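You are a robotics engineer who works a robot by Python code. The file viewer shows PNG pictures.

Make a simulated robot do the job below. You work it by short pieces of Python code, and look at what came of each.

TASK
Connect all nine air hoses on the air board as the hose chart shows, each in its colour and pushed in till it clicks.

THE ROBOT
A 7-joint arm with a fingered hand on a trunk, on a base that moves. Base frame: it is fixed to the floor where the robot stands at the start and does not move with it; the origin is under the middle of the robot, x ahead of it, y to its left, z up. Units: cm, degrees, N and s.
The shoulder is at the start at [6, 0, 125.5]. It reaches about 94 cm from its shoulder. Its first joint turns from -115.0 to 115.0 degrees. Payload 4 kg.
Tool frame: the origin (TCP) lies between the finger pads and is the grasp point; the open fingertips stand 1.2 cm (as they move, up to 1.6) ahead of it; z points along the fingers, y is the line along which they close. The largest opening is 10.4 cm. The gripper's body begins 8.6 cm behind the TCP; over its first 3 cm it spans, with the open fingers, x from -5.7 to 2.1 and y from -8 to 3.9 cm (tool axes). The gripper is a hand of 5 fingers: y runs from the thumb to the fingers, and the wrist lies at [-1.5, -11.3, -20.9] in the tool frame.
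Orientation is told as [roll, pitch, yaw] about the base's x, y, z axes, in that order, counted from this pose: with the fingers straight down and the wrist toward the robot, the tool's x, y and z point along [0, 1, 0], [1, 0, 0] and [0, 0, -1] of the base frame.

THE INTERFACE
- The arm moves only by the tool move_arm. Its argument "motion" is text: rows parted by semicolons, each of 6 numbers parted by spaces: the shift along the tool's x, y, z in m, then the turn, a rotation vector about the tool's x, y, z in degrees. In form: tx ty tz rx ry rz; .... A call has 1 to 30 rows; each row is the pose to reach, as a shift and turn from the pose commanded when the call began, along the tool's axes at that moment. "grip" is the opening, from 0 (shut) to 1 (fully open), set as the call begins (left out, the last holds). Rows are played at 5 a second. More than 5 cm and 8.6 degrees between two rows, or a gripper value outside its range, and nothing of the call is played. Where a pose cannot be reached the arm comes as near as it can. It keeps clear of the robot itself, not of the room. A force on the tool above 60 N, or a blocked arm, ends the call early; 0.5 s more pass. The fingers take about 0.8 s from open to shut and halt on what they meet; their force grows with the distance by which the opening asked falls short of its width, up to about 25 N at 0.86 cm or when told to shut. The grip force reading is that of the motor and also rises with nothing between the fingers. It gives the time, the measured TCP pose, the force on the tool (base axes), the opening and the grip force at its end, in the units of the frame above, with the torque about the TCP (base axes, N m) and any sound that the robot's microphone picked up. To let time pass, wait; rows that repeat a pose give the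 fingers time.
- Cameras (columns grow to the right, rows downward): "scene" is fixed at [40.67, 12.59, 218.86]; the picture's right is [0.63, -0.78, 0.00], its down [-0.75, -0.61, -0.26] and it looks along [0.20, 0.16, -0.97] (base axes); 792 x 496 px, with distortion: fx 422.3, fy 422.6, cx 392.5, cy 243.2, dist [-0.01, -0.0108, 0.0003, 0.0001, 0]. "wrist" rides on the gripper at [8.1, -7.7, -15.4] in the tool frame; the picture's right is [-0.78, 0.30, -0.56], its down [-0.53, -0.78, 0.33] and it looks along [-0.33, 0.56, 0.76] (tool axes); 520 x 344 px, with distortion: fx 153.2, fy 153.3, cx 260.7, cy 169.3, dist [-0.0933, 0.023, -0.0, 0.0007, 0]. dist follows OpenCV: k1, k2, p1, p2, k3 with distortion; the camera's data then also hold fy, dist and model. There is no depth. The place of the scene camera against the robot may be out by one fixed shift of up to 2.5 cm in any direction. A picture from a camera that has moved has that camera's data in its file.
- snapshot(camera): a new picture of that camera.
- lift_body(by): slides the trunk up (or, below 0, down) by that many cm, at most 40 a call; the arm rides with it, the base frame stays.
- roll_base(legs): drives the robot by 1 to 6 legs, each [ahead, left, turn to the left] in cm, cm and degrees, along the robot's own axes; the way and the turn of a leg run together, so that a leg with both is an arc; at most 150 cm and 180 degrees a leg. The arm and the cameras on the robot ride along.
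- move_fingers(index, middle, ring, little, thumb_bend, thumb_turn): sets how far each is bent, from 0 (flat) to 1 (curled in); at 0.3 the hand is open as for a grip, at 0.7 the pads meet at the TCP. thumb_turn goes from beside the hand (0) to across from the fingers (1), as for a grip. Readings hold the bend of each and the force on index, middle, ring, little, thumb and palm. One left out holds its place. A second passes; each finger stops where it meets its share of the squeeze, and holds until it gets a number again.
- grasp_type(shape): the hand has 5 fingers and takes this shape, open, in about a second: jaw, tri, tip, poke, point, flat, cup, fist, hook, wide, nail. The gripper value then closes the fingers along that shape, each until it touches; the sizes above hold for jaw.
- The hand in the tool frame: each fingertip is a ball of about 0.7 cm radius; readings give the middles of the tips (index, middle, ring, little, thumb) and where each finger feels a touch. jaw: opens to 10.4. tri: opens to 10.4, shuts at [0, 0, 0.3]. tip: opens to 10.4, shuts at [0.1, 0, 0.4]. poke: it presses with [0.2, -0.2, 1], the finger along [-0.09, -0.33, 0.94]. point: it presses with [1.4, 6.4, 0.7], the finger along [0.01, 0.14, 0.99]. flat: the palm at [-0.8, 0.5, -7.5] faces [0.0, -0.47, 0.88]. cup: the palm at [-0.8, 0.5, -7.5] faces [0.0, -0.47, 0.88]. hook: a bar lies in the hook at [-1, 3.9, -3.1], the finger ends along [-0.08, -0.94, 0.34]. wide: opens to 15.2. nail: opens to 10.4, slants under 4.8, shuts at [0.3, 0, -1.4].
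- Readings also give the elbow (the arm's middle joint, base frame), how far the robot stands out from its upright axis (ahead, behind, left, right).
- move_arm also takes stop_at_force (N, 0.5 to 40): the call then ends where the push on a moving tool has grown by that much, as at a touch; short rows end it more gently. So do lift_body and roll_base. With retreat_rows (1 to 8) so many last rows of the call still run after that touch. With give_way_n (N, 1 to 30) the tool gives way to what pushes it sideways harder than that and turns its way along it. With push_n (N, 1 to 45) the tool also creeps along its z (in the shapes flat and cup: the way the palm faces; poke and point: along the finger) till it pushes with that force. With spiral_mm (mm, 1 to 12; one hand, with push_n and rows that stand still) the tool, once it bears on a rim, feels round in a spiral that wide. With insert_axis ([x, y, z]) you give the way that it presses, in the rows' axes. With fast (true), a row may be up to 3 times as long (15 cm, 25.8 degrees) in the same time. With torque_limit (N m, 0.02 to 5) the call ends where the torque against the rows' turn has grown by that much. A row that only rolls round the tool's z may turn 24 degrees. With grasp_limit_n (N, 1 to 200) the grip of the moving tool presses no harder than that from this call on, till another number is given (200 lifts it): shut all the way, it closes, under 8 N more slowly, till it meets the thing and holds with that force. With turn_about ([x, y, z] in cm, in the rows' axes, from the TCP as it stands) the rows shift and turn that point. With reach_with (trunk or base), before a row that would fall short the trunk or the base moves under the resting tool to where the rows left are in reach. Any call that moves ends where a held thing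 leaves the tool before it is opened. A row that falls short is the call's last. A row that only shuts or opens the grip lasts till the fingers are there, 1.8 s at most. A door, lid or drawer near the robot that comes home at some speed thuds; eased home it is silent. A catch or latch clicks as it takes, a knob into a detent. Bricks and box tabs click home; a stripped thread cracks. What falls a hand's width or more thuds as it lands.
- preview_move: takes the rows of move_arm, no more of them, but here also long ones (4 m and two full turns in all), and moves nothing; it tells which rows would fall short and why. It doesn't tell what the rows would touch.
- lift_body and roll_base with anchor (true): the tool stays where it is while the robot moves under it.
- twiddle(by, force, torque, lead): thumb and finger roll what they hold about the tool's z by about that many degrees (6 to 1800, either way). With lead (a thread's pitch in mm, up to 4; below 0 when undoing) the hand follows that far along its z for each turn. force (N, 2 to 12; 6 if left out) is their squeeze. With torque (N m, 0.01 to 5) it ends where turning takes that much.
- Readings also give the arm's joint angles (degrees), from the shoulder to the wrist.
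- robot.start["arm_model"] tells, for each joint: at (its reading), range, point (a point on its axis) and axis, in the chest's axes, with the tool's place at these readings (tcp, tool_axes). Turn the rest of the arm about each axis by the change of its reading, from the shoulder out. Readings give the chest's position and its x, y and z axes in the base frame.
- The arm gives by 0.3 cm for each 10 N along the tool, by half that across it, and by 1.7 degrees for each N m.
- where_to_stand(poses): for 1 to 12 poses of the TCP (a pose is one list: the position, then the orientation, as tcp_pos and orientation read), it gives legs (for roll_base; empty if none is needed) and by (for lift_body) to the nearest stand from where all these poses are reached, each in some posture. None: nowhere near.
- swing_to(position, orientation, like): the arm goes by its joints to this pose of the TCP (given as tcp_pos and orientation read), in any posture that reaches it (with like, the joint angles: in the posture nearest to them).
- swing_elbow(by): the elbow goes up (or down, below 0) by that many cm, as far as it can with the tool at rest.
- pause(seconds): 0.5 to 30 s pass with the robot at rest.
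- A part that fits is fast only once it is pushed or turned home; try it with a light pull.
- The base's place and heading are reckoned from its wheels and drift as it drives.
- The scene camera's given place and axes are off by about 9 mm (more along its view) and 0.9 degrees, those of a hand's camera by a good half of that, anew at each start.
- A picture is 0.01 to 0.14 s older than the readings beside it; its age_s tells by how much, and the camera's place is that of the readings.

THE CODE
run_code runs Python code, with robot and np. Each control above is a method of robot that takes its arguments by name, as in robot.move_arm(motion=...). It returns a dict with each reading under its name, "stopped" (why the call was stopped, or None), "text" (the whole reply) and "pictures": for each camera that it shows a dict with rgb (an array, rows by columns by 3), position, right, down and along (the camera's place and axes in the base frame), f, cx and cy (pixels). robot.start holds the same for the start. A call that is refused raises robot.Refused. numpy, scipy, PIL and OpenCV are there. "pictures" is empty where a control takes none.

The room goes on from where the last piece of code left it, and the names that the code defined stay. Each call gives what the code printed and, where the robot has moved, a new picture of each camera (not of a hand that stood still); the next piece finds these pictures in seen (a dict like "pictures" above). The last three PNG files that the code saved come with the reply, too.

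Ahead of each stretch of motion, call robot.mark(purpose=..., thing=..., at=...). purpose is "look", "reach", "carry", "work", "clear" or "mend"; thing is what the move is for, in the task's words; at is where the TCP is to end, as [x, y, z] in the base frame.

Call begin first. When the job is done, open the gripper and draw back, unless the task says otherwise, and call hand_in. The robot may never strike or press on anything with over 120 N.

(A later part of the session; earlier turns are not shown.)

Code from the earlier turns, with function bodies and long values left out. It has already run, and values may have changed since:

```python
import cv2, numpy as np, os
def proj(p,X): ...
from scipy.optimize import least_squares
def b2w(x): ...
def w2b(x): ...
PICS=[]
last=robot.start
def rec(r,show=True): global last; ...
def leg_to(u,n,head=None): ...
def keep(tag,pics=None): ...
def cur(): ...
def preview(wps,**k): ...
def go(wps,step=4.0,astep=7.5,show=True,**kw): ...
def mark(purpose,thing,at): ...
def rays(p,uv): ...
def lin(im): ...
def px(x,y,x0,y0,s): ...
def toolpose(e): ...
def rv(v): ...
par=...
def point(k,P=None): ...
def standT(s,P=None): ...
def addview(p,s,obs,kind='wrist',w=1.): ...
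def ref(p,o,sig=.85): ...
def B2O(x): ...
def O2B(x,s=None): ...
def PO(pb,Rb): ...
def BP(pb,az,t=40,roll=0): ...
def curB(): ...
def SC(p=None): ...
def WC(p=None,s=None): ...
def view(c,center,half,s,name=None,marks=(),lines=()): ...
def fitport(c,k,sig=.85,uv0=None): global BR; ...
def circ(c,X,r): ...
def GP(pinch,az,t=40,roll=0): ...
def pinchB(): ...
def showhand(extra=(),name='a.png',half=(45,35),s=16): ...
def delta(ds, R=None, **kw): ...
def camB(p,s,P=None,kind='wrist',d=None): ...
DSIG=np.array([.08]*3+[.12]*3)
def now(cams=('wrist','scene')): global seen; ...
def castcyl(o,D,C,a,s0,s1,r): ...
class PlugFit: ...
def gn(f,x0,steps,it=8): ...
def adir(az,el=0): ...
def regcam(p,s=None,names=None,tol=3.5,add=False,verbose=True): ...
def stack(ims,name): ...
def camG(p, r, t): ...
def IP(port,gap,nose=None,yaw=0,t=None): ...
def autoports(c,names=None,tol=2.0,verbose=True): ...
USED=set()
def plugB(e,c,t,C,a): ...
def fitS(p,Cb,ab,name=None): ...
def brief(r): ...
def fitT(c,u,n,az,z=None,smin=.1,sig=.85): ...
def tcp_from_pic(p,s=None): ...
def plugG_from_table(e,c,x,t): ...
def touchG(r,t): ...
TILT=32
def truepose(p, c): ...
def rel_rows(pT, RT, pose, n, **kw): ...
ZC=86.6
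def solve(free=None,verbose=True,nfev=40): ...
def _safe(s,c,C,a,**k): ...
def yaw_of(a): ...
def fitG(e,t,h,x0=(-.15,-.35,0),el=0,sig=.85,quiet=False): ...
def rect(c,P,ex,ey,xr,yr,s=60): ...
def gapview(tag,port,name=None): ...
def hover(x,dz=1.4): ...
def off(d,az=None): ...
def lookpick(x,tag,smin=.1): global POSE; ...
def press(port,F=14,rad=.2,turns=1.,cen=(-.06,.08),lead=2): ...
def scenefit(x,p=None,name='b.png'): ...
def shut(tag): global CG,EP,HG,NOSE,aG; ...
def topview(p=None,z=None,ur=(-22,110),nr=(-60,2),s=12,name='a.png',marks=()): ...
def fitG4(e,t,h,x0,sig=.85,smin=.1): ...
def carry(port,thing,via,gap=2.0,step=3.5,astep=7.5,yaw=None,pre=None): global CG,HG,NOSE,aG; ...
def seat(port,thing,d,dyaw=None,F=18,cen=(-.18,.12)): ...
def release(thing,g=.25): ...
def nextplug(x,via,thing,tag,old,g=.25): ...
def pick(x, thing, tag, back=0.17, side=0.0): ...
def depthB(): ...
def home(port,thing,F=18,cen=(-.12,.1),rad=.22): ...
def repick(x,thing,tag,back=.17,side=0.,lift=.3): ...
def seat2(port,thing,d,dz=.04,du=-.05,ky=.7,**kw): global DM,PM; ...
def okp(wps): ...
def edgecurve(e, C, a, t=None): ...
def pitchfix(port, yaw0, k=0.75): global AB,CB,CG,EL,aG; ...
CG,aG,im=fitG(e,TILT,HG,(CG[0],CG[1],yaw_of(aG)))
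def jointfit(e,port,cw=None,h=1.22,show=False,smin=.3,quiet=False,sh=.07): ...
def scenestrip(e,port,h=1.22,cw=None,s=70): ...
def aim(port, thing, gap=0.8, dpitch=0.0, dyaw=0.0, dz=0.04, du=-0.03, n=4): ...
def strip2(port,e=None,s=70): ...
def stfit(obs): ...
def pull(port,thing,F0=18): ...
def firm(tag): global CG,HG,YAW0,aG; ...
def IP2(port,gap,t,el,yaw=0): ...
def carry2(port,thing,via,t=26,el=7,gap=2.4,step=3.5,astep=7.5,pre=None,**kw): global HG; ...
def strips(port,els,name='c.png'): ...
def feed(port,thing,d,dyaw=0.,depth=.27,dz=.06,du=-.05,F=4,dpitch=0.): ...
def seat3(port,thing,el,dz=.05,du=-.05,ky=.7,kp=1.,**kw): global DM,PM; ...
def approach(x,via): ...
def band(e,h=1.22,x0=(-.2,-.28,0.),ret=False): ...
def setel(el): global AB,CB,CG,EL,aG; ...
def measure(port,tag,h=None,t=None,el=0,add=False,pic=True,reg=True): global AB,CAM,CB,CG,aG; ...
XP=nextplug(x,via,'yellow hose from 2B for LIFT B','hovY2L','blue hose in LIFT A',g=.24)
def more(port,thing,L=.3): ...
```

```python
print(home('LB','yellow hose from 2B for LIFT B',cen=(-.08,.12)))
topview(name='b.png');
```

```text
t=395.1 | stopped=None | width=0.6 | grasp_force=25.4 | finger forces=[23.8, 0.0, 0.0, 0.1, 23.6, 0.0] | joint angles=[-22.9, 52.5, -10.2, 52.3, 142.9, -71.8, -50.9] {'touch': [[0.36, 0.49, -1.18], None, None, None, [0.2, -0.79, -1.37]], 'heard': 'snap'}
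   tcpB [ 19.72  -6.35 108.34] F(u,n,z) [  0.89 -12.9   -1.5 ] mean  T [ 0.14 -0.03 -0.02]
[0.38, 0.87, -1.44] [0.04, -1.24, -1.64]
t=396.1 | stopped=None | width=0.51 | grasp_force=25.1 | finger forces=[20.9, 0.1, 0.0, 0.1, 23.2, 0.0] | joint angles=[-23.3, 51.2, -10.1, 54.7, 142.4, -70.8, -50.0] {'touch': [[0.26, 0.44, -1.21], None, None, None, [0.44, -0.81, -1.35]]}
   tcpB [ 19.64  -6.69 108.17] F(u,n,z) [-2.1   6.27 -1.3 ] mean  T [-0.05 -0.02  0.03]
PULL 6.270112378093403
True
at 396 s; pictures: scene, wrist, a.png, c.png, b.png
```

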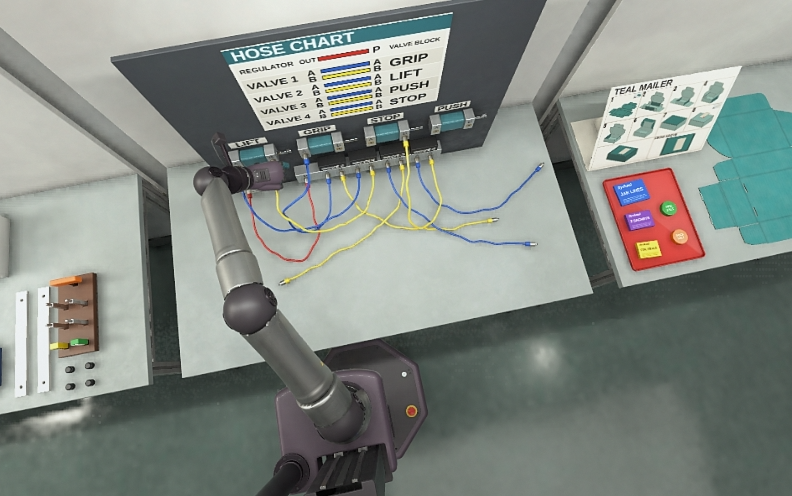

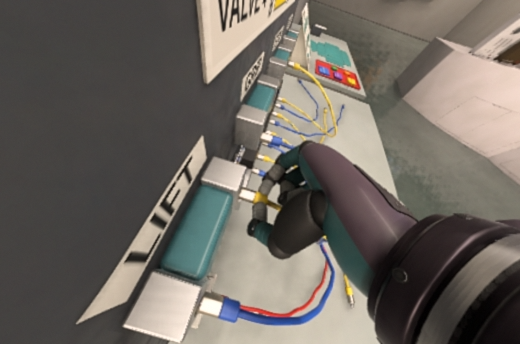

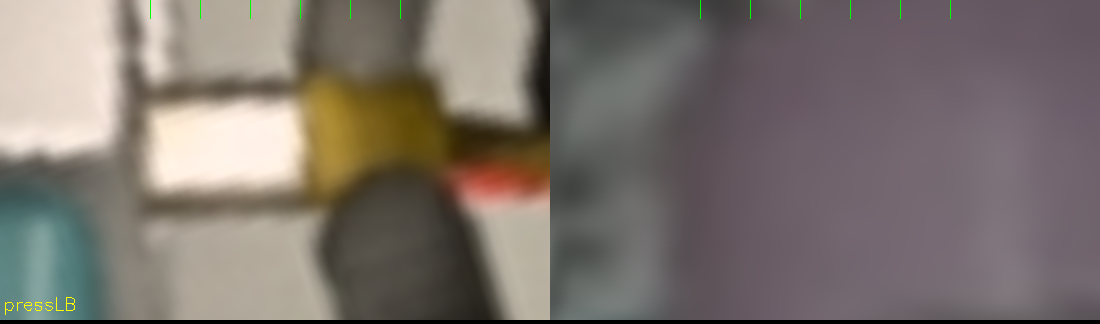

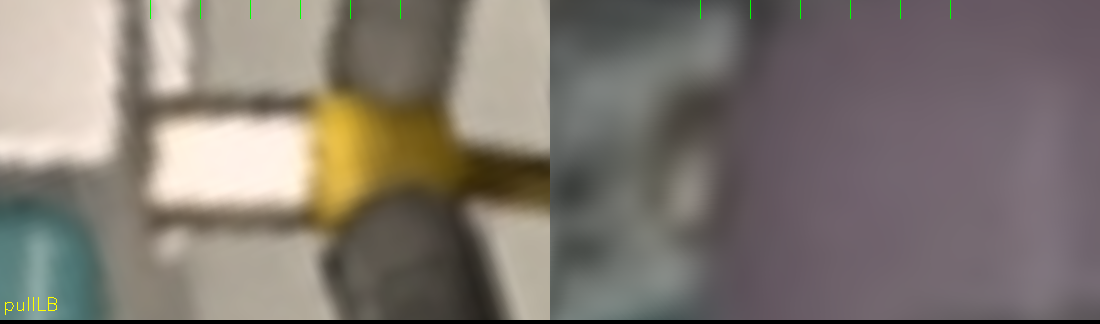

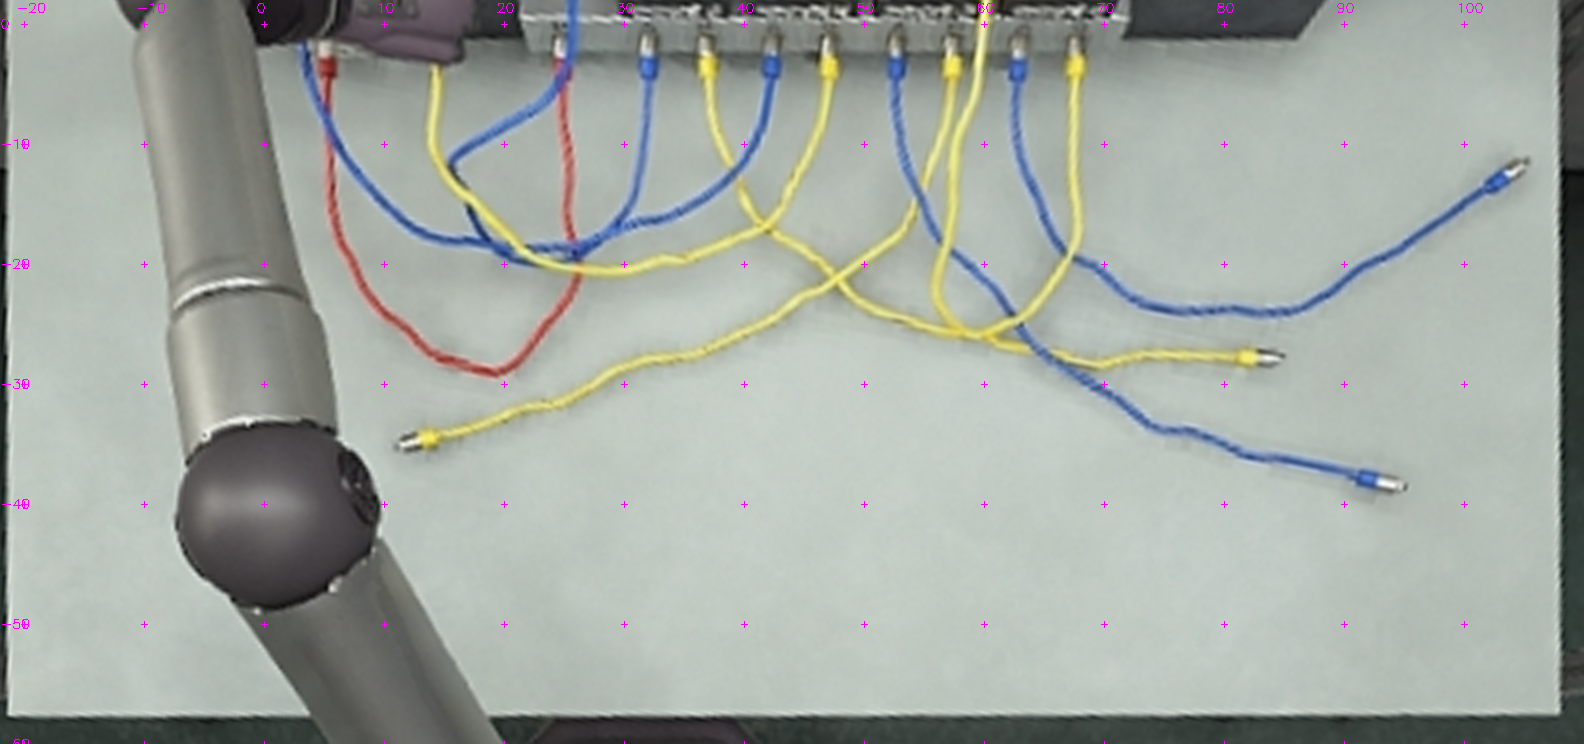

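```python
release('yellow hose in LIFT B',.24)
wps=[off((0,-1.5,2.5)),off((0,-8,4.5)),GP((27,-24,114),-8,TILT)]
mark('clear','yellow hose in LIFT B',wps[-1][0]);go(wps)
mark('reach','blue hose from 4A for STOP A',hover(np.array([102.7,-13,-50]))[0])
r=rec(robot.roll_base(legs=[leg_to(60,-81.3)]))
print(last['robot x, y, heading'],w2b([*last['robot x, y, heading'][:2],0]))
par['st3']=par['st2'].copy();STAND=3
now();e=keep('stand3');c=WC()
o=autoports(c,tol=12)
seated=[p for p in USED]
mk=[point(p)-[0,2.26,0] for p in seated]+[point(p) for p in ('GB','SA','PA','PB')]
stack([view(c,(200,170),(130,165),4,None,marks=list(proj(c,mk)))],'a.png')
```

```text
t=399.2 | stopped=None | width=2.49 | grasp_force=0.0 | finger forces=[0.0, 0.0, 0.1, 0.1, 0.0, 0.0] | joint angles=[-30.3, 19.8, -15.8, 100.0, 131.7, -60.4, -30.1] {}
   tcpB [ 27.58 -23.54 112.71] F(u,n,z) [0.28 0.61 0.7 ] mean  T [-0.04  0.    0.01]
   miss [ 0.3   0.07 -0.03] 0.41
t=401.4 | stopped=None | width=2.49 | grasp_force=0.1 | finger forces=[0.1, 0.0, 0.0, 0.0, 0.0, 0.1] | joint angles=[-30.4, 19.9, -15.7, 99.9, 131.8, -60.6, -30.3] {}
   tcpB [ 60.85 -24.02 112.78] F(u,n,z) [ 0.86 -0.59 -0.7 ] mean  T [0.03 0.01 0.03]
[43.11, -13.03, 50.1] [ 60.16 -81.84   0.  ]
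PA [ 0.6 -2.8] 4.3 ok; PB [ 0.36 -2.02] 6.1 ok;
at 401 s; pictures: scene, wrist, a.png
```

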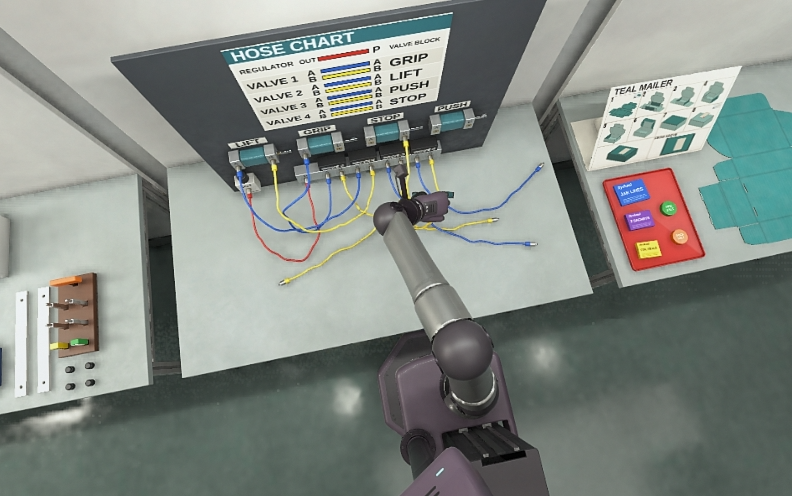

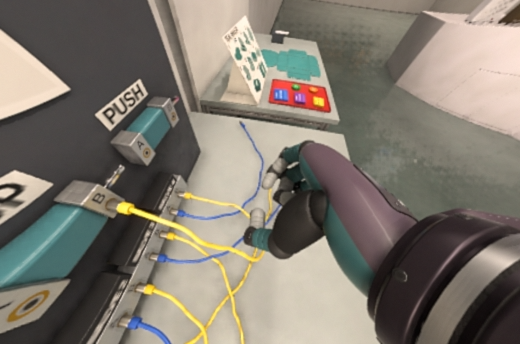

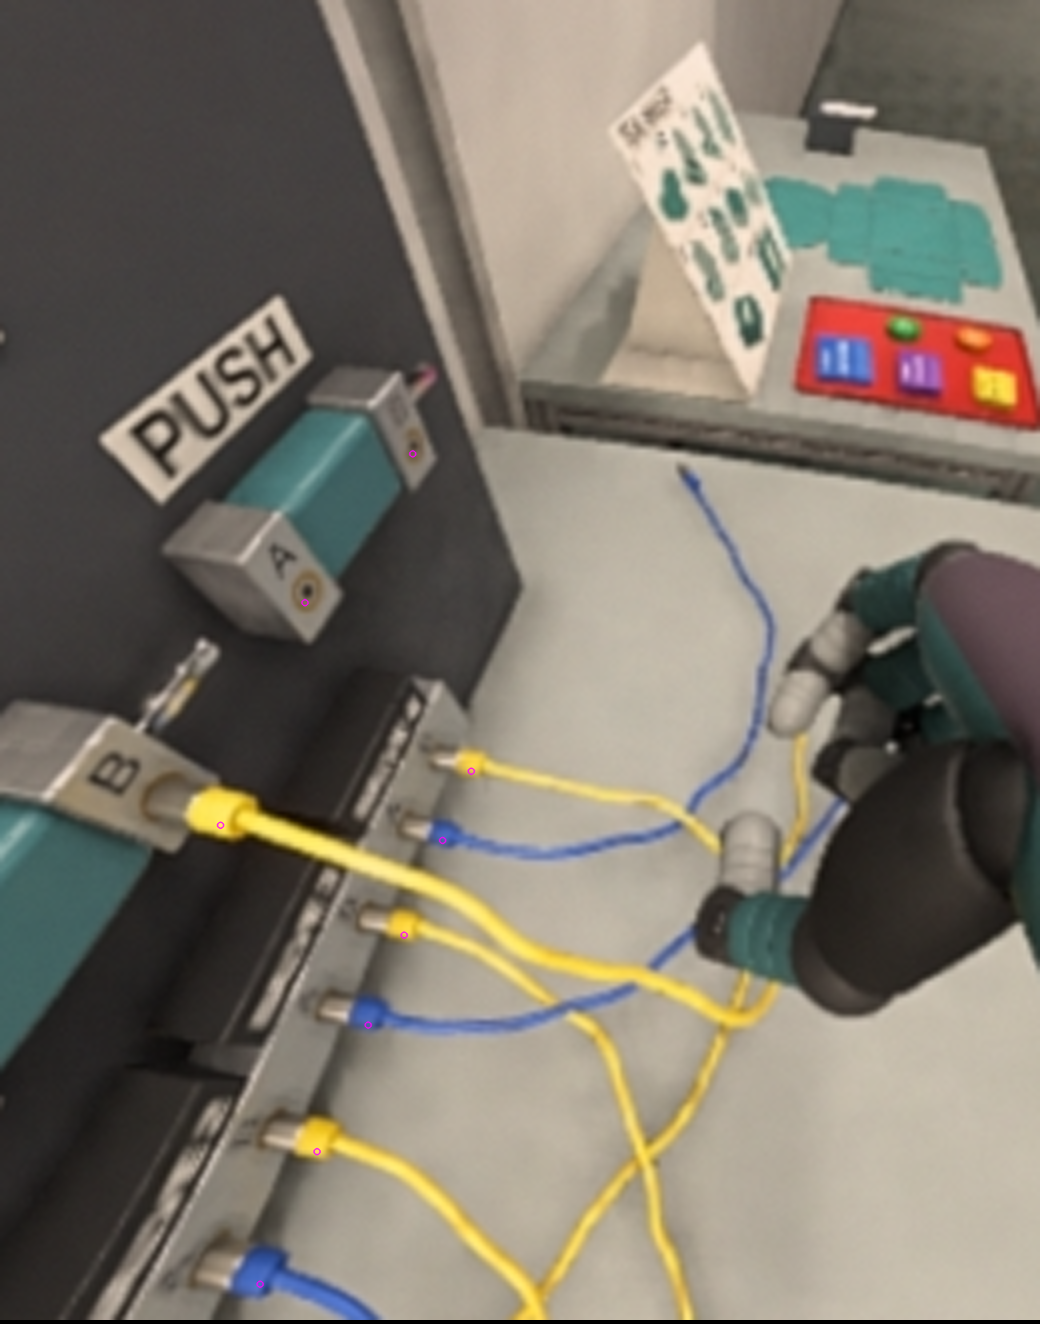

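```python
c=WC();pts=[point(k) for k in o];uv=[o[k] for k in o];sg=[.1]*len(o)
for k,dd in dict([('SB',(.5,-3.5)),('4B',(-.25,-1.75)),('3A',(0,-2.7)),('2B',(0,-3.2)),('2A',(0,-3.5))]).items():
    X=point(k)-[0,2.26,0];pts.append(X);uv.append(proj(c,X)[0]+dd);sg.append(.5)
pts=np.array(pts);uv=np.array(uv);sg=np.array(sg);base=par['st2'].copy()
def res(x):
    par['st3']=base+x[:3]
    return np.r_[((proj(camB(seen['wrist'],3,d=x[3:]),pts)-uv)/sg[:,None]).ravel(),x[3:]/DSIG,x[:3]/1.]
s=least_squares(res,np.zeros(9));print(res(s.x).round(1),par['st3'],s.x[3:],np.sqrt(np.diag(np.linalg.inv(s.jac.T@s.jac)))[:3])
print(autoports(WC(),tol=5))
x,im=scenefit([102.7,-13,-50]);print(x)
def approach0(x,via): return via+[GP((x[0],x[1],ZC+4.5),x[2],TILT),hover(x)]
wps=approach0(x,[GP((85,-23,108),-32,TILT),GP((100,-15,97),-48,TILT)]);pr=preview(wps)
```

```text
[-0.6  0.4  0.4  0.1  0.2 -0.7  0.5 -0.5 -0.1 -0.   0.   0.1  0.5 -0.7 -0.  -0.  -1.2 -0.9 -0.3  0.  -0.5 -0.1  0.1] [-0.1   0.6  -0.81] [-0.   -0.   -0.1  -0.1  -0.03  0.  ] [0.1  0.12 0.17]
PA [-0.55 -0.52] 4.1 ok; PB [-0.46 -0.5 ] 6.7 ok; 
{'PA': array([146.35, 152.37]), 'PB': array([173.03, 115.95])}
scene fit [102.48 -13.31 -58.34] rms 11.8
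[102.48 -13.31 -58.34]
15 would fall short: row 15 (row 15: joint 4 at its end (1 is at the shoulder); short by 2.0 cm and 1.0 degrees; the last pose is in reach with the trunk moved by -10.0 cm; with reach_with the robot looks for a place from which the rows are in reach)
fingertips at the last pose, as now bent (base frame): [[119.1, 10.7, 87.8], [116.8, 13.3, 90.2], [115.0, 13.9, 89.9], [113.7, 14.1, 89.9], [119.5, 14.6, 87.9]]
at 401 s; pictures: scene, wrist
```

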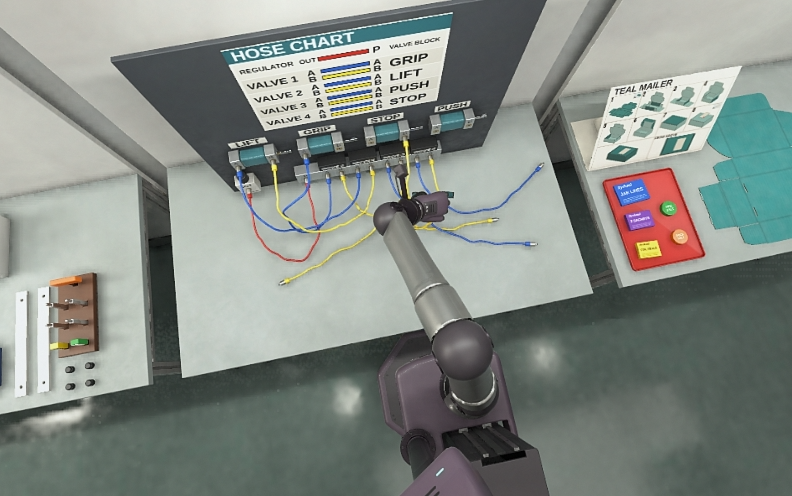

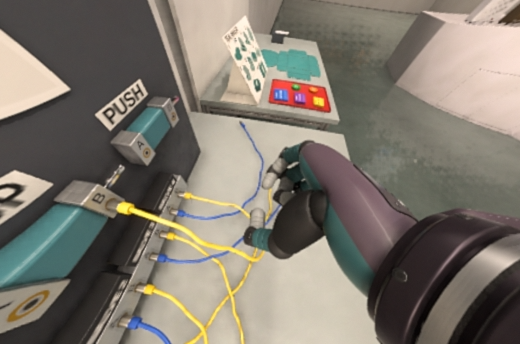

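```python
mark('reach','blue hose from 4A for STOP A',hover(x)[0])
r=rec(robot.roll_base(legs=[leg_to(67.3,-80.8)]))
print(w2b([*last['robot x, y, heading'][:2],0]))
def restand(new):
    global STAND
    par['st%d'%new]=par['st%d'%STAND].copy();STAND=new;now();keep('stand%d'%new);o=autoports(WC(),tol=10)
    if not o: return
    pts=np.array([point(k) for k in o]);uv=np.array([o[k] for k in o]);base=par['st%d'%new].copy()
    def res(x):
        par['st%d'%new]=base+x[:3]
        return np.r_[((proj(camB(seen['wrist'],new,d=x[3:]),pts)-uv)/.1).ravel(),x[3:]/DSIG,x[:3]/[.4,.4,.25]]
    s=least_squares(res,np.zeros(9));print(res(s.x).round(1),par['st%d'%new])
restand(4)
x=np.array([102.5,-13.3,-55.])
wps=approach0(x,[GP((88,-22,108),-32,TILT),GP((100.5,-15,97),-50,TILT)]);pr=preview(wps)
if 'every row is in reach' in pr['text']:
    go(wps);XP=lookpick(x,'hovB1R');print(XP,O2B(np.array(last['elbow'])))
```

```text
t=402.9 | stopped=None | width=2.49 | grasp_force=0.1 | finger forces=[0.0, 0.1, 0.0, 0.1, 0.0, 0.1] | joint angles=[-30.3, 19.9, -15.8, 99.8, 131.8, -60.6, -30.3] {}
   tcpB [ 67.57 -23.19 112.63] F(u,n,z) [-0.58 -0.08 -0.3 ] mean  T [0.02 0.   0.  ]
[ 67.8  -80.39   0.  ]
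PA [ 1.05 -1.43] 3.9 ok; PB [ 0.52 -0.81] 4.3 ok; 
[-0.2  0.1  0.3 -0.2 -0.1  0.   0.5  0.3 -0.  -0.2 -0.7  0.  -0.4] [-0.37  0.6  -0.9 ]
14 every row is in reach
fingertips at the last pose, as now bent (base frame): [[119.5, 10.8, 88.0], [117.0, 13.2, 90.4], [115.3, 13.7, 90.1], [114.0, 13.8, 90.1], [119.7, 14.7, 88.1]]
t=406.8 | stopped=None | width=2.49 | grasp_force=0.1 | finger forces=[0.0, 0.0, 0.0, 0.0, 0.1, 0.0] | joint angles=[13.7, 81.2, -9.8, 35.4, 140.5, -71.8, -24.7] {}
   tcpB [102.84 -13.14  86.68] F(u,n,z) [ 0.34 -0.11  0.1 ] mean  T [ 0.02  0.01 -0.03]
   miss [-0.15  0.09 -0.06] 0.39
on table [102.73 -13.17 -55.2 ] rms 6.4
pinch [102.17 -13.33  87.94]
[102.73 -13.17 -55.2 ] [ 74.91 -40.8  119.33]
at 407 s; pictures: scene, wrist, a.png
```

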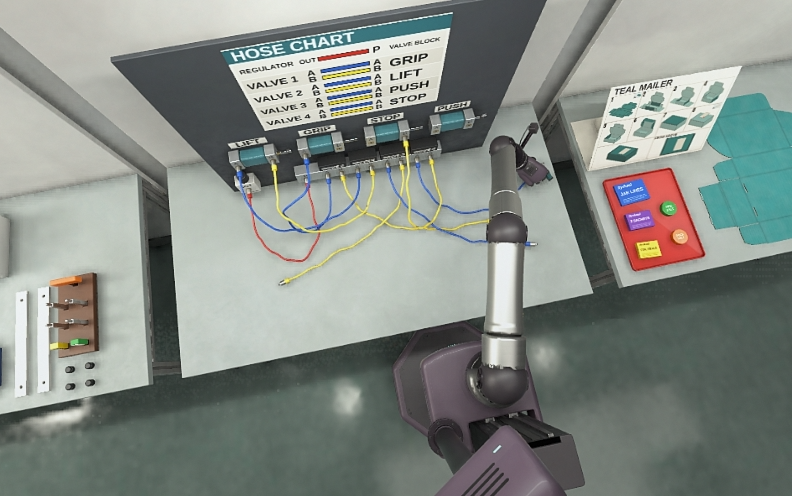

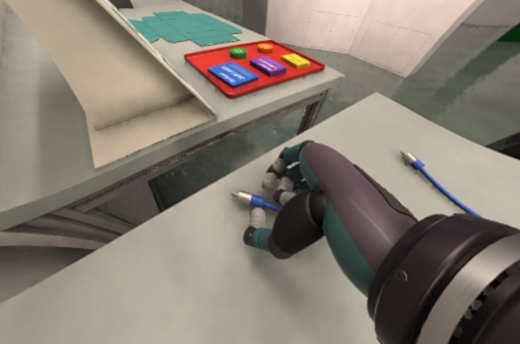

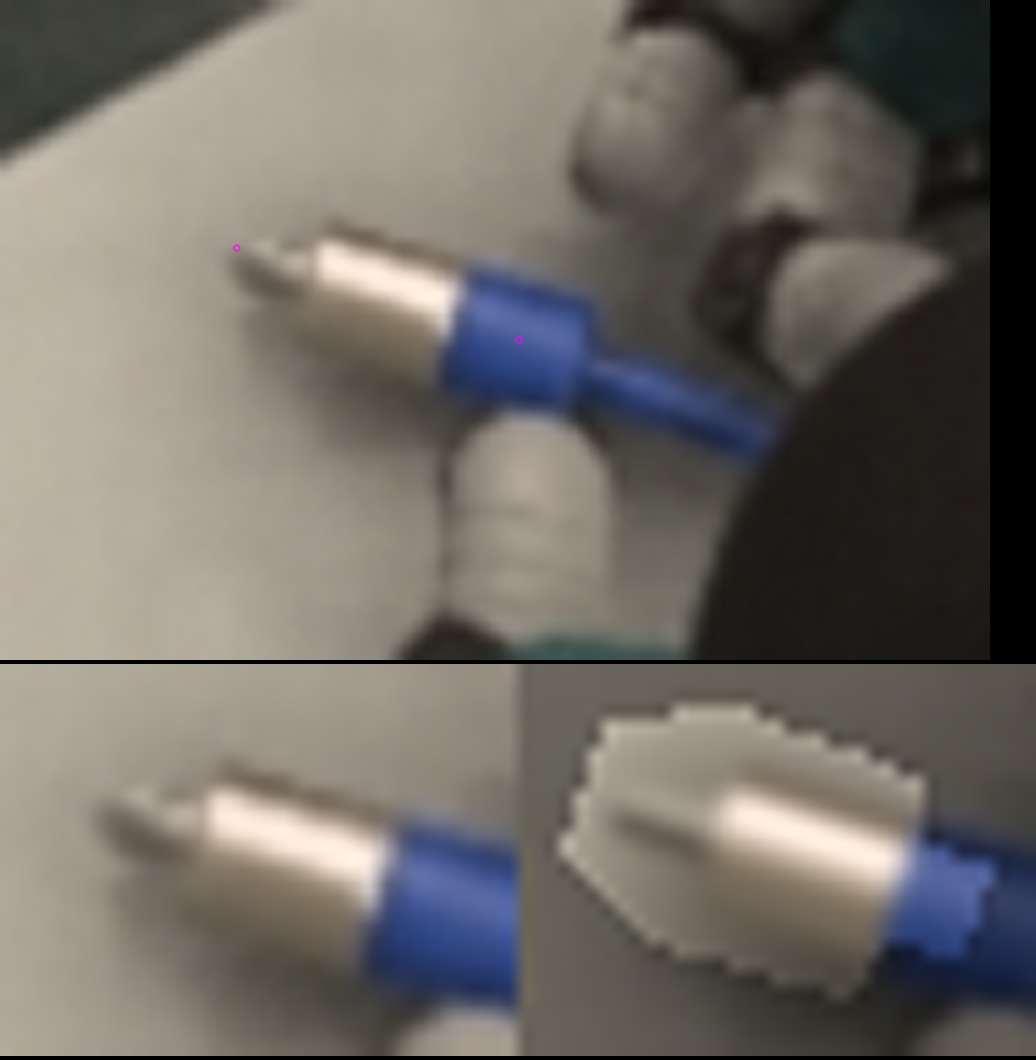

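```python
e=[q for q in PICS if q['tag']=='stand4'][-1];c=camB(e['pics']['wrist'],4)
v1=view(c,proj(c,np.array([66,-20,87.]))[0],(45,35),10,None)
v2=topview(ur=(45,85),nr=(-32,0),s=22,name=None)
stack([v1,v2],'a.png')
```

```text
at 407 s; pictures: a.png
```

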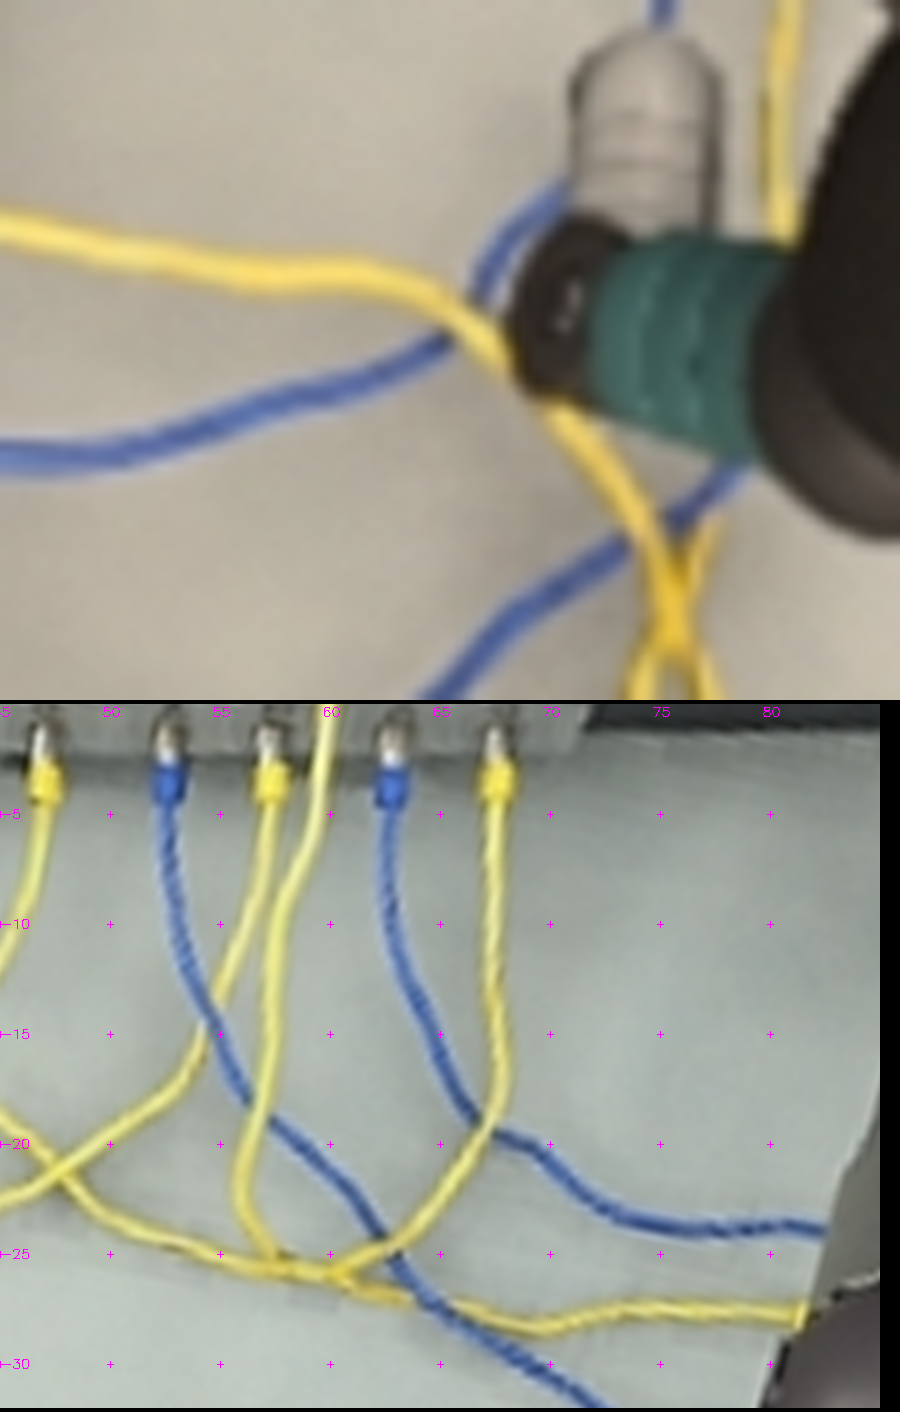

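```python
if pick(XP,'blue hose from 4A for STOP A','gripB1R'):
    YAW0=yaw_of(aG)
    d=carry2('SA','blue hose from 4A for STOP A',[BP((97,-20,98),-52,TILT),BP((80,-35,105),-38,TILT),BP((57,-35,108),-8,TILT),BP((48,-19,110),0,30)],t=28,el=5,grasp_limit_n=25)
    if d is not None: strips('SA',(0,5,10))
print(O2B(np.array(last['elbow'])))
```

```text
corr [ 0.43  0.05 -1.16 -0.15 -0.26 -0.35]
t=408.3 | stopped=None | width=2.49 | grasp_force=0.0 | finger forces=[1.2, 0.1, 0.0, 0.1, 3.3, 0.0] | joint angles=[14.2, 84.1, -9.6, 31.9, 140.1, -72.7, -24.6] {'touch': [[-0.33, 2.22, -0.82], None, None, None, [-0.2, -2.26, -0.69]]}
   tcpB [103.36 -13.14  85.5 ] F(u,n,z) [-0.73 -1.49  4.9 ] mean [-0.47 -0.45  6.  ] T [0.02 0.03 0.04]
t=409.6 | stopped=None | width=0.9 | grasp_force=5.6 | finger forces=[5.9, 0.0, 0.1, 0.0, 7.0, 0.1] | joint angles=[14.3, 84.0, -9.6, 32.1, 140.0, -72.6, -24.5] {'touch': [[0.21, 0.6, -1.36], None, None, None, [0.12, -0.99, -1.27]]}
   tcpB [103.33 -13.19  85.46] F(u,n,z) [-0.12 -0.48  3.1 ] mean [-0.39 -0.16  3.42] T [-0.01  0.07 -0.02]
touchG [-0.2  -0.56  1.2 ] [0.3, 1.02, -1.42] [0.22, -1.38, -1.49]
h 1.1400000000000006 1.1563099625220898
in hand C [-0.23 -0.24  1.16] yaw -0.3 nose [-0.21  2.99  1.16] rms 7.2
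27 every row is in reach
fingertips at the last pose, as now bent (base frame): [[79.8, 48.7, 109.3], [77.1, 47.4, 112.0], [75.6, 46.2, 111.9], [74.7, 45.3, 111.9], [77.9, 50.1, 109.4]]
t=416.1 | stopped=None | width=0.59 | grasp_force=11.1 | finger forces=[11.1, 0.0, 0.0, 0.1, 11.0, 0.0] | joint angles=[-26.3, 50.9, 8.6, 56.1, 127.0, -78.9, -36.2] {'touch': [[0.52, 0.46, -1.33], None, None, None, [0.42, -0.85, -1.35]]}
   tcpB [ 47.57 -10.18 107.91] F(u,n,z) [-0.5   0.62 -0.7 ] mean  T [ 0.02 -0.01 -0.03]
   miss [-0.17 -0.09 -0.2 ] 0.5
touchG [-0.19 -0.31  1.39]
GB [0.37 0.37] 6.3 ok; SA [0.23 0.11] 5.1 ok; PA [ 0.8  -0.25] 13.5 REJ; PB [ 0.49 -1.33] 6.6 REJ; 
   reg d [ 0.01  0.04 -0.01  0.02  0.01 -0.05] rms 0.02 2
band [-0.29 -0.25 -0.98] yaw -0.7 pitch -4.2 nose [ 47.37  -7.11 108.82]
port-nose [0.17 2.5  0.56]
apparent turn since grip -0.6
band [-0.29 -0.25 -0.98] yaw -0.7 pitch -4.2 nose [ 47.37  -7.11 108.82]
band [-0.29 -0.21 -0.98] yaw 1.5 pitch 0.9 nose [ 47.25  -7.07 109.11]
band [-0.29 -0.17 -0.98] yaw 3.8 pitch 6.1 nose [ 47.12  -7.05 109.4 ]
[ 54.96 -49.49 135.9 ]
at 416 s; pictures: scene, wrist, b.png, a.png, c.png
```

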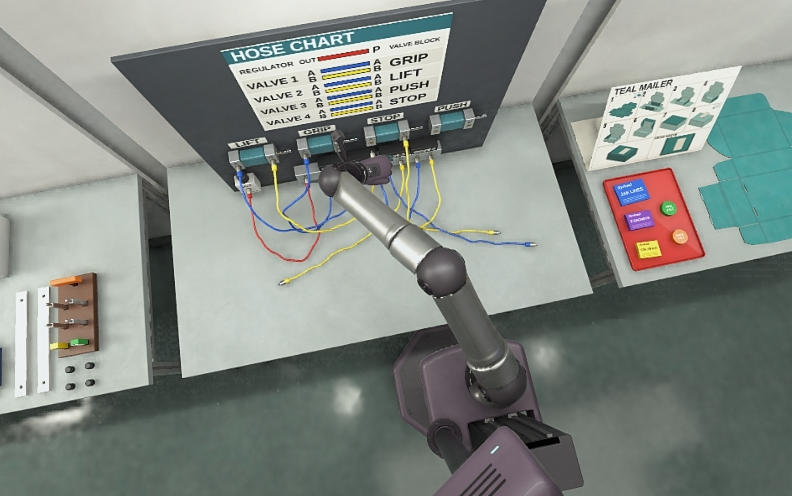

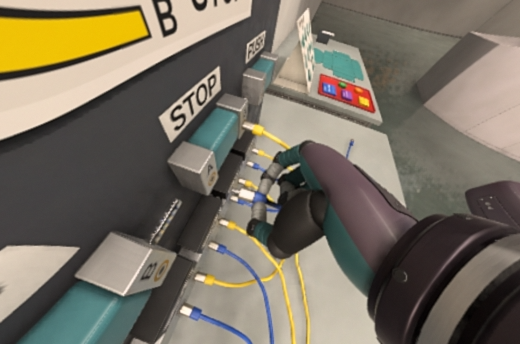

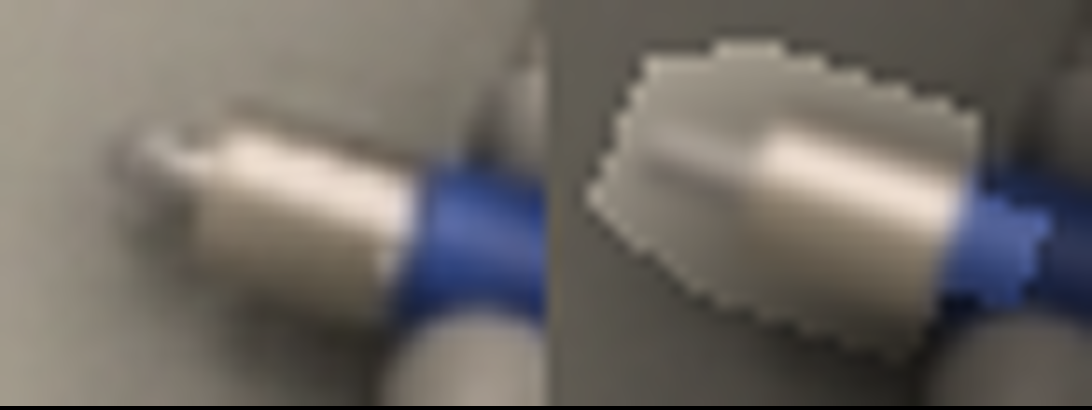

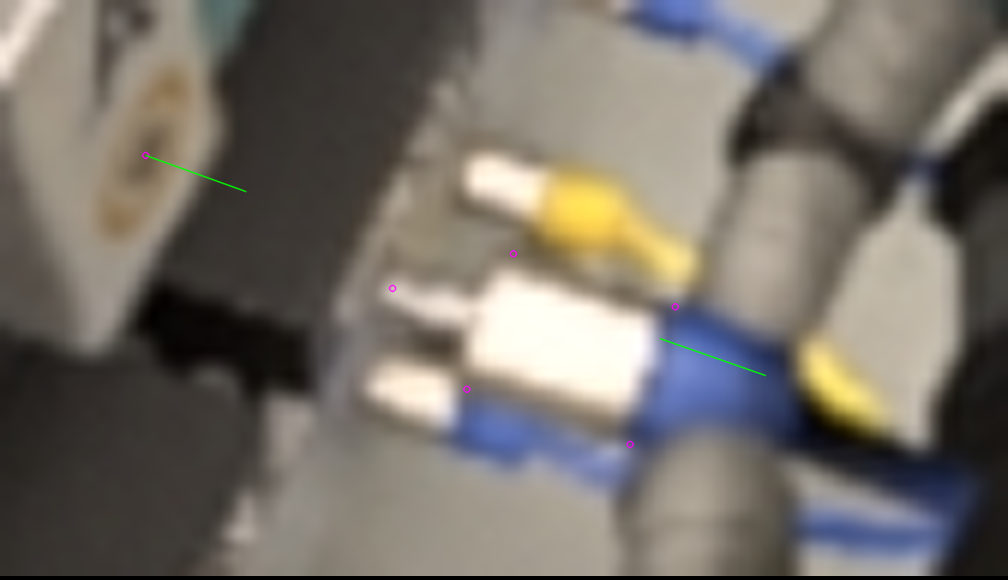

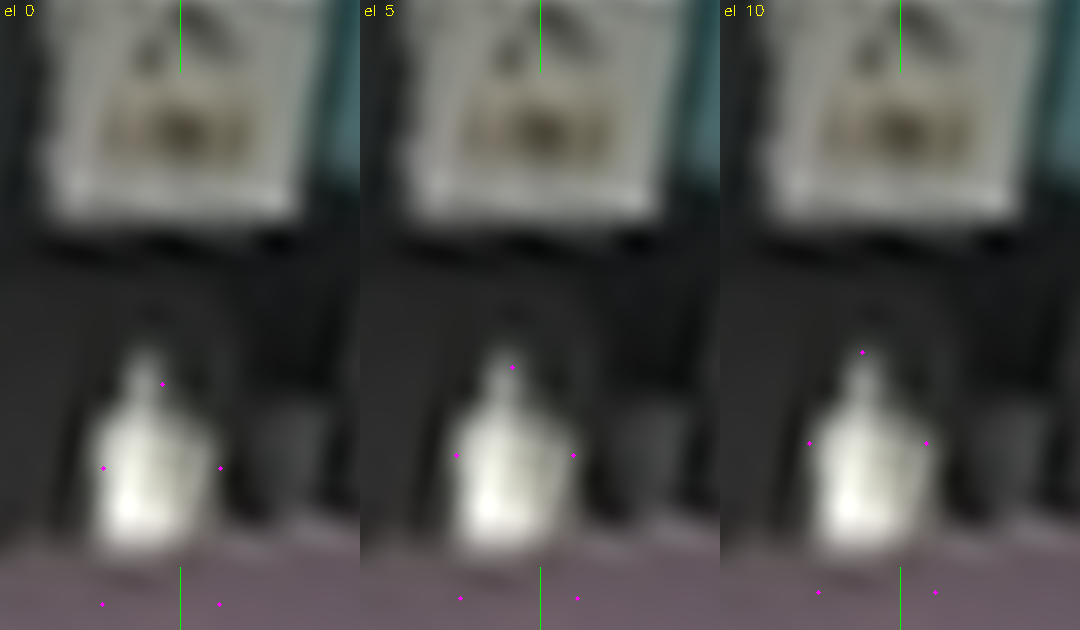

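```python
print(seat3('SA','blue hose from 4A for STOP A',6.0,kp=.7,ky=.7))
topview(name='b.png');
```

```text
band [-0.29 -0.2  -0.98] yaw 2.0 pitch 1.9 nose [ 47.22  -7.06 109.16]
d [0.32 2.44 0.22] tilt 27.7 dpitch -1.4
t=418.5 | stopped=stopped in row 7: the force on the tool changed by as much as was aske | width=0.62 | grasp_force=17.5 | finger forces=[15.3, 0.0, 0.0, 0.0, 15.6, 0.0] | joint angles=[-25.5, 56.4, 9.0, 45.2, 127.6, -83.2, -41.0] {'touch': [[0.42, 0.49, -1.35], None, None, None, [0.42, -0.81, -1.27]]}
   tcpB [ 47.78  -7.7  108.31] F(u,n,z) [-0.11 -0.98  0.2 ] mean  T [ 0.02 -0.06  0.01]
depth 0.07 Fn 1.0 net 0.04
CHECK entry
False
at 418 s; pictures: scene, wrist, a.png, b.png
```

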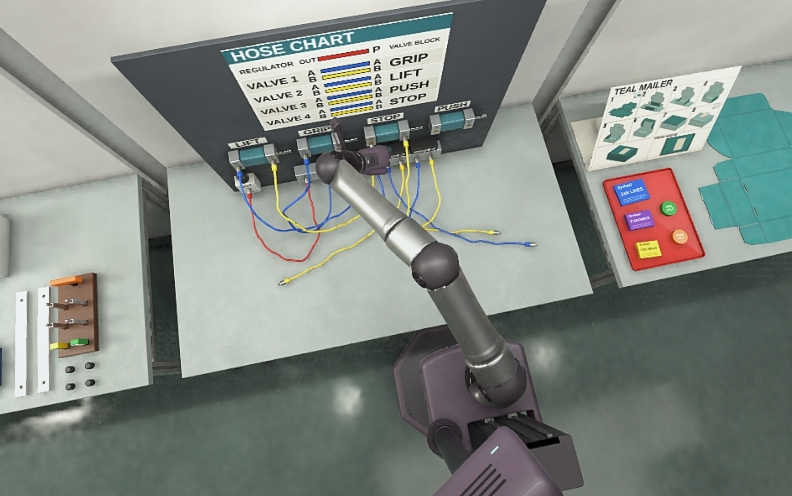

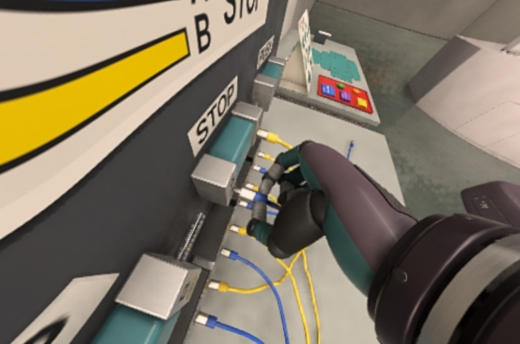

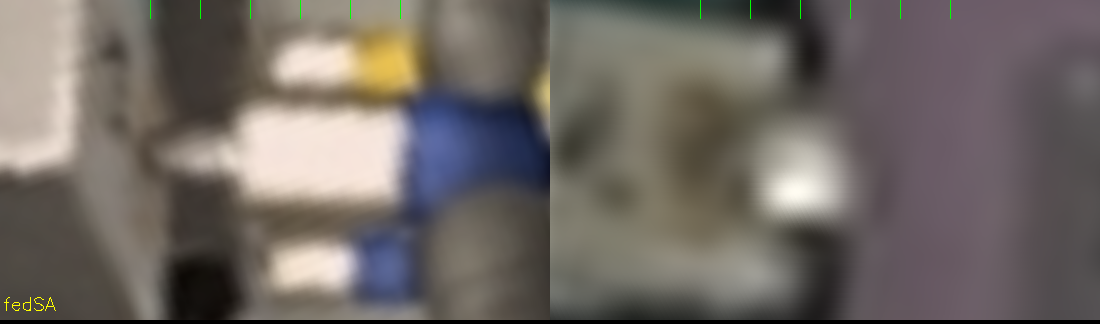

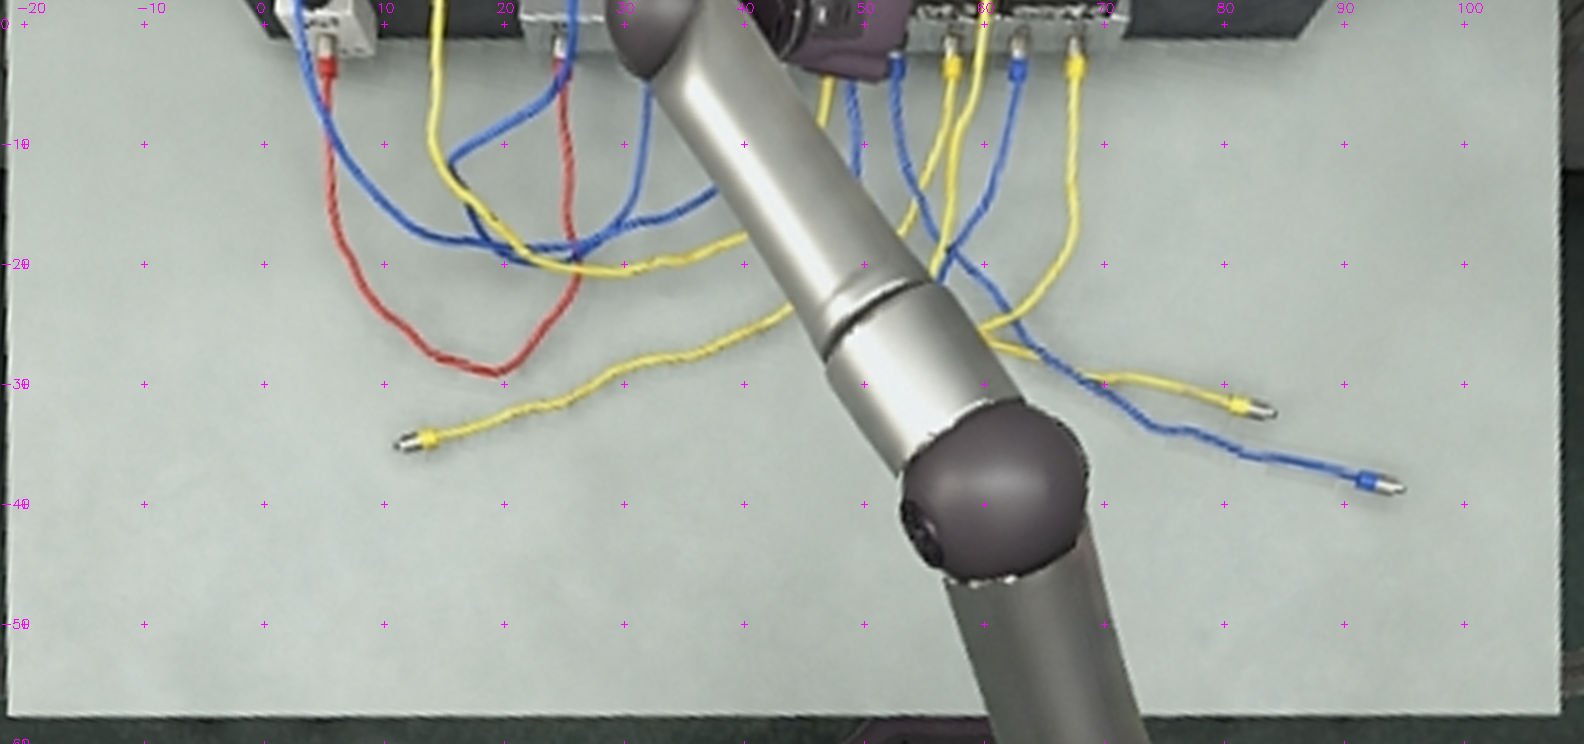

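```python
def retry(port,thing,dz,du=0.):
    mark('work',thing,B2O(curB()[0]+[du,.35,dz]));n0=curB()[0][1]
    delta([(du*.4,-.25,dz*.4),(du,-.25,dz)],show=False)
    r=delta([(0,.3,0),(0,.5,0),(0,.62,0)],stop_at_force=4)
    print('moved',curB()[0][1]-n0);now();keep('fed'+port);gapview('fed'+port,port,'a.png');return r
r=retry('SA','blue hose from 4A for STOP A',-.22,.04)
```

```text
t=420.8 | stopped=stopped in row 3: the force on the tool changed by as much as was aske | width=0.57 | grasp_force=24.7 | finger forces=[21.3, 0.0, 0.1, 0.0, 21.3, 0.1] | joint angles=[-25.4, 56.9, 9.1, 44.7, 127.4, -83.1, -41.1] {'touch': [[0.38, 0.46, -1.06], None, None, None, [0.61, -0.81, -1.12]]}
   tcpB [ 47.81  -7.23 107.9 ] F(u,n,z) [-1.4  -0.49 -0.1 ] mean  T [ 0.02 -0.01  0.08]
moved 0.4655185977099734
at 421 s; pictures: scene, wrist, a.png
```

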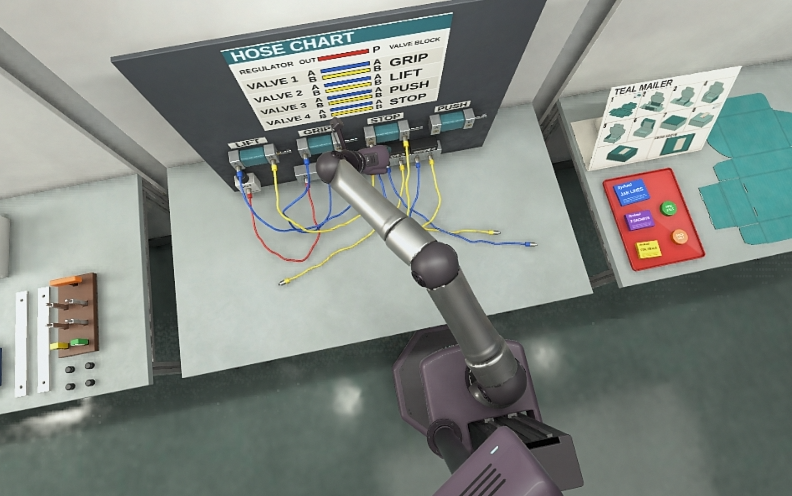

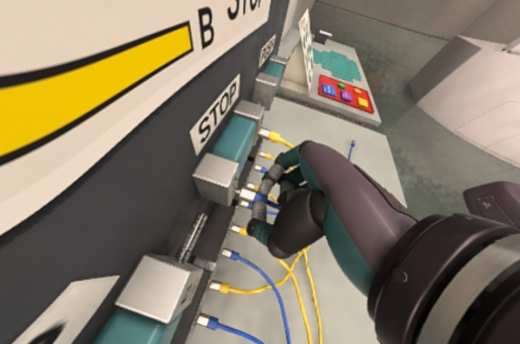

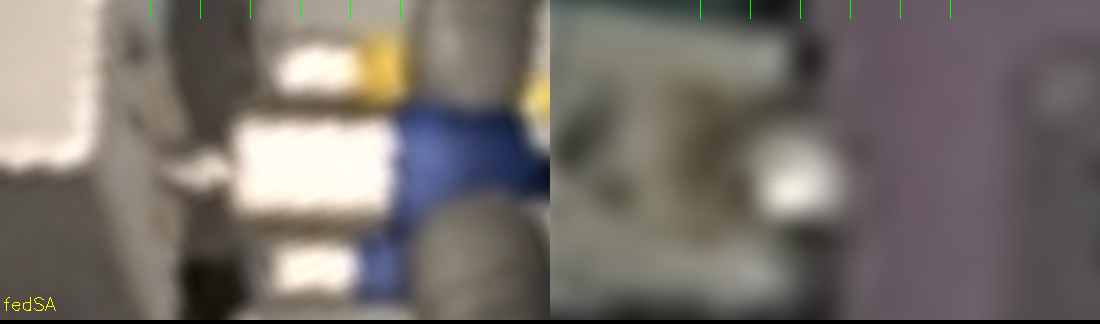

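```python
print(home('SA','blue hose from 4A for STOP A',cen=(-.12,.25)))
```

```text
t=423.5 | stopped=None | width=0.58 | grasp_force=25.3 | finger forces=[24.6, 0.0, 0.1, 0.0, 22.0, 0.0] | joint angles=[-25.3, 59.6, 9.4, 39.5, 127.2, -84.9, -43.4] {'touch': [[0.34, 0.51, -1.14], None, None, None, [0.27, -0.87, -1.2]], 'heard': 'snap'}
   tcpB [ 47.65  -6.51 108.33] F(u,n,z) [  2.12 -12.67   0.1 ] mean  T [ 0.12  0.01 -0.04]
[0.39, 0.94, -1.3] [0.12, -1.27, -1.47]
t=425.2 | stopped=None | width=0.59 | grasp_force=25.1 | finger forces=[19.4, 0.0, 0.0, 0.0, 21.1, 0.0] | joint angles=[-25.2, 57.9, 9.6, 42.6, 127.0, -83.9, -42.1] {'touch': [[0.5, 0.51, -1.1], None, None, None, [0.58, -0.77, -1.18]]}
   tcpB [ 47.6   -6.78 108.15] F(u,n,z) [-1.76  6.8  -0.2 ] mean  T [-0.1  -0.04  0.02]
PULL 6.803436284769932
True
at 425 s; pictures: scene, wrist, a.png, c.png
```

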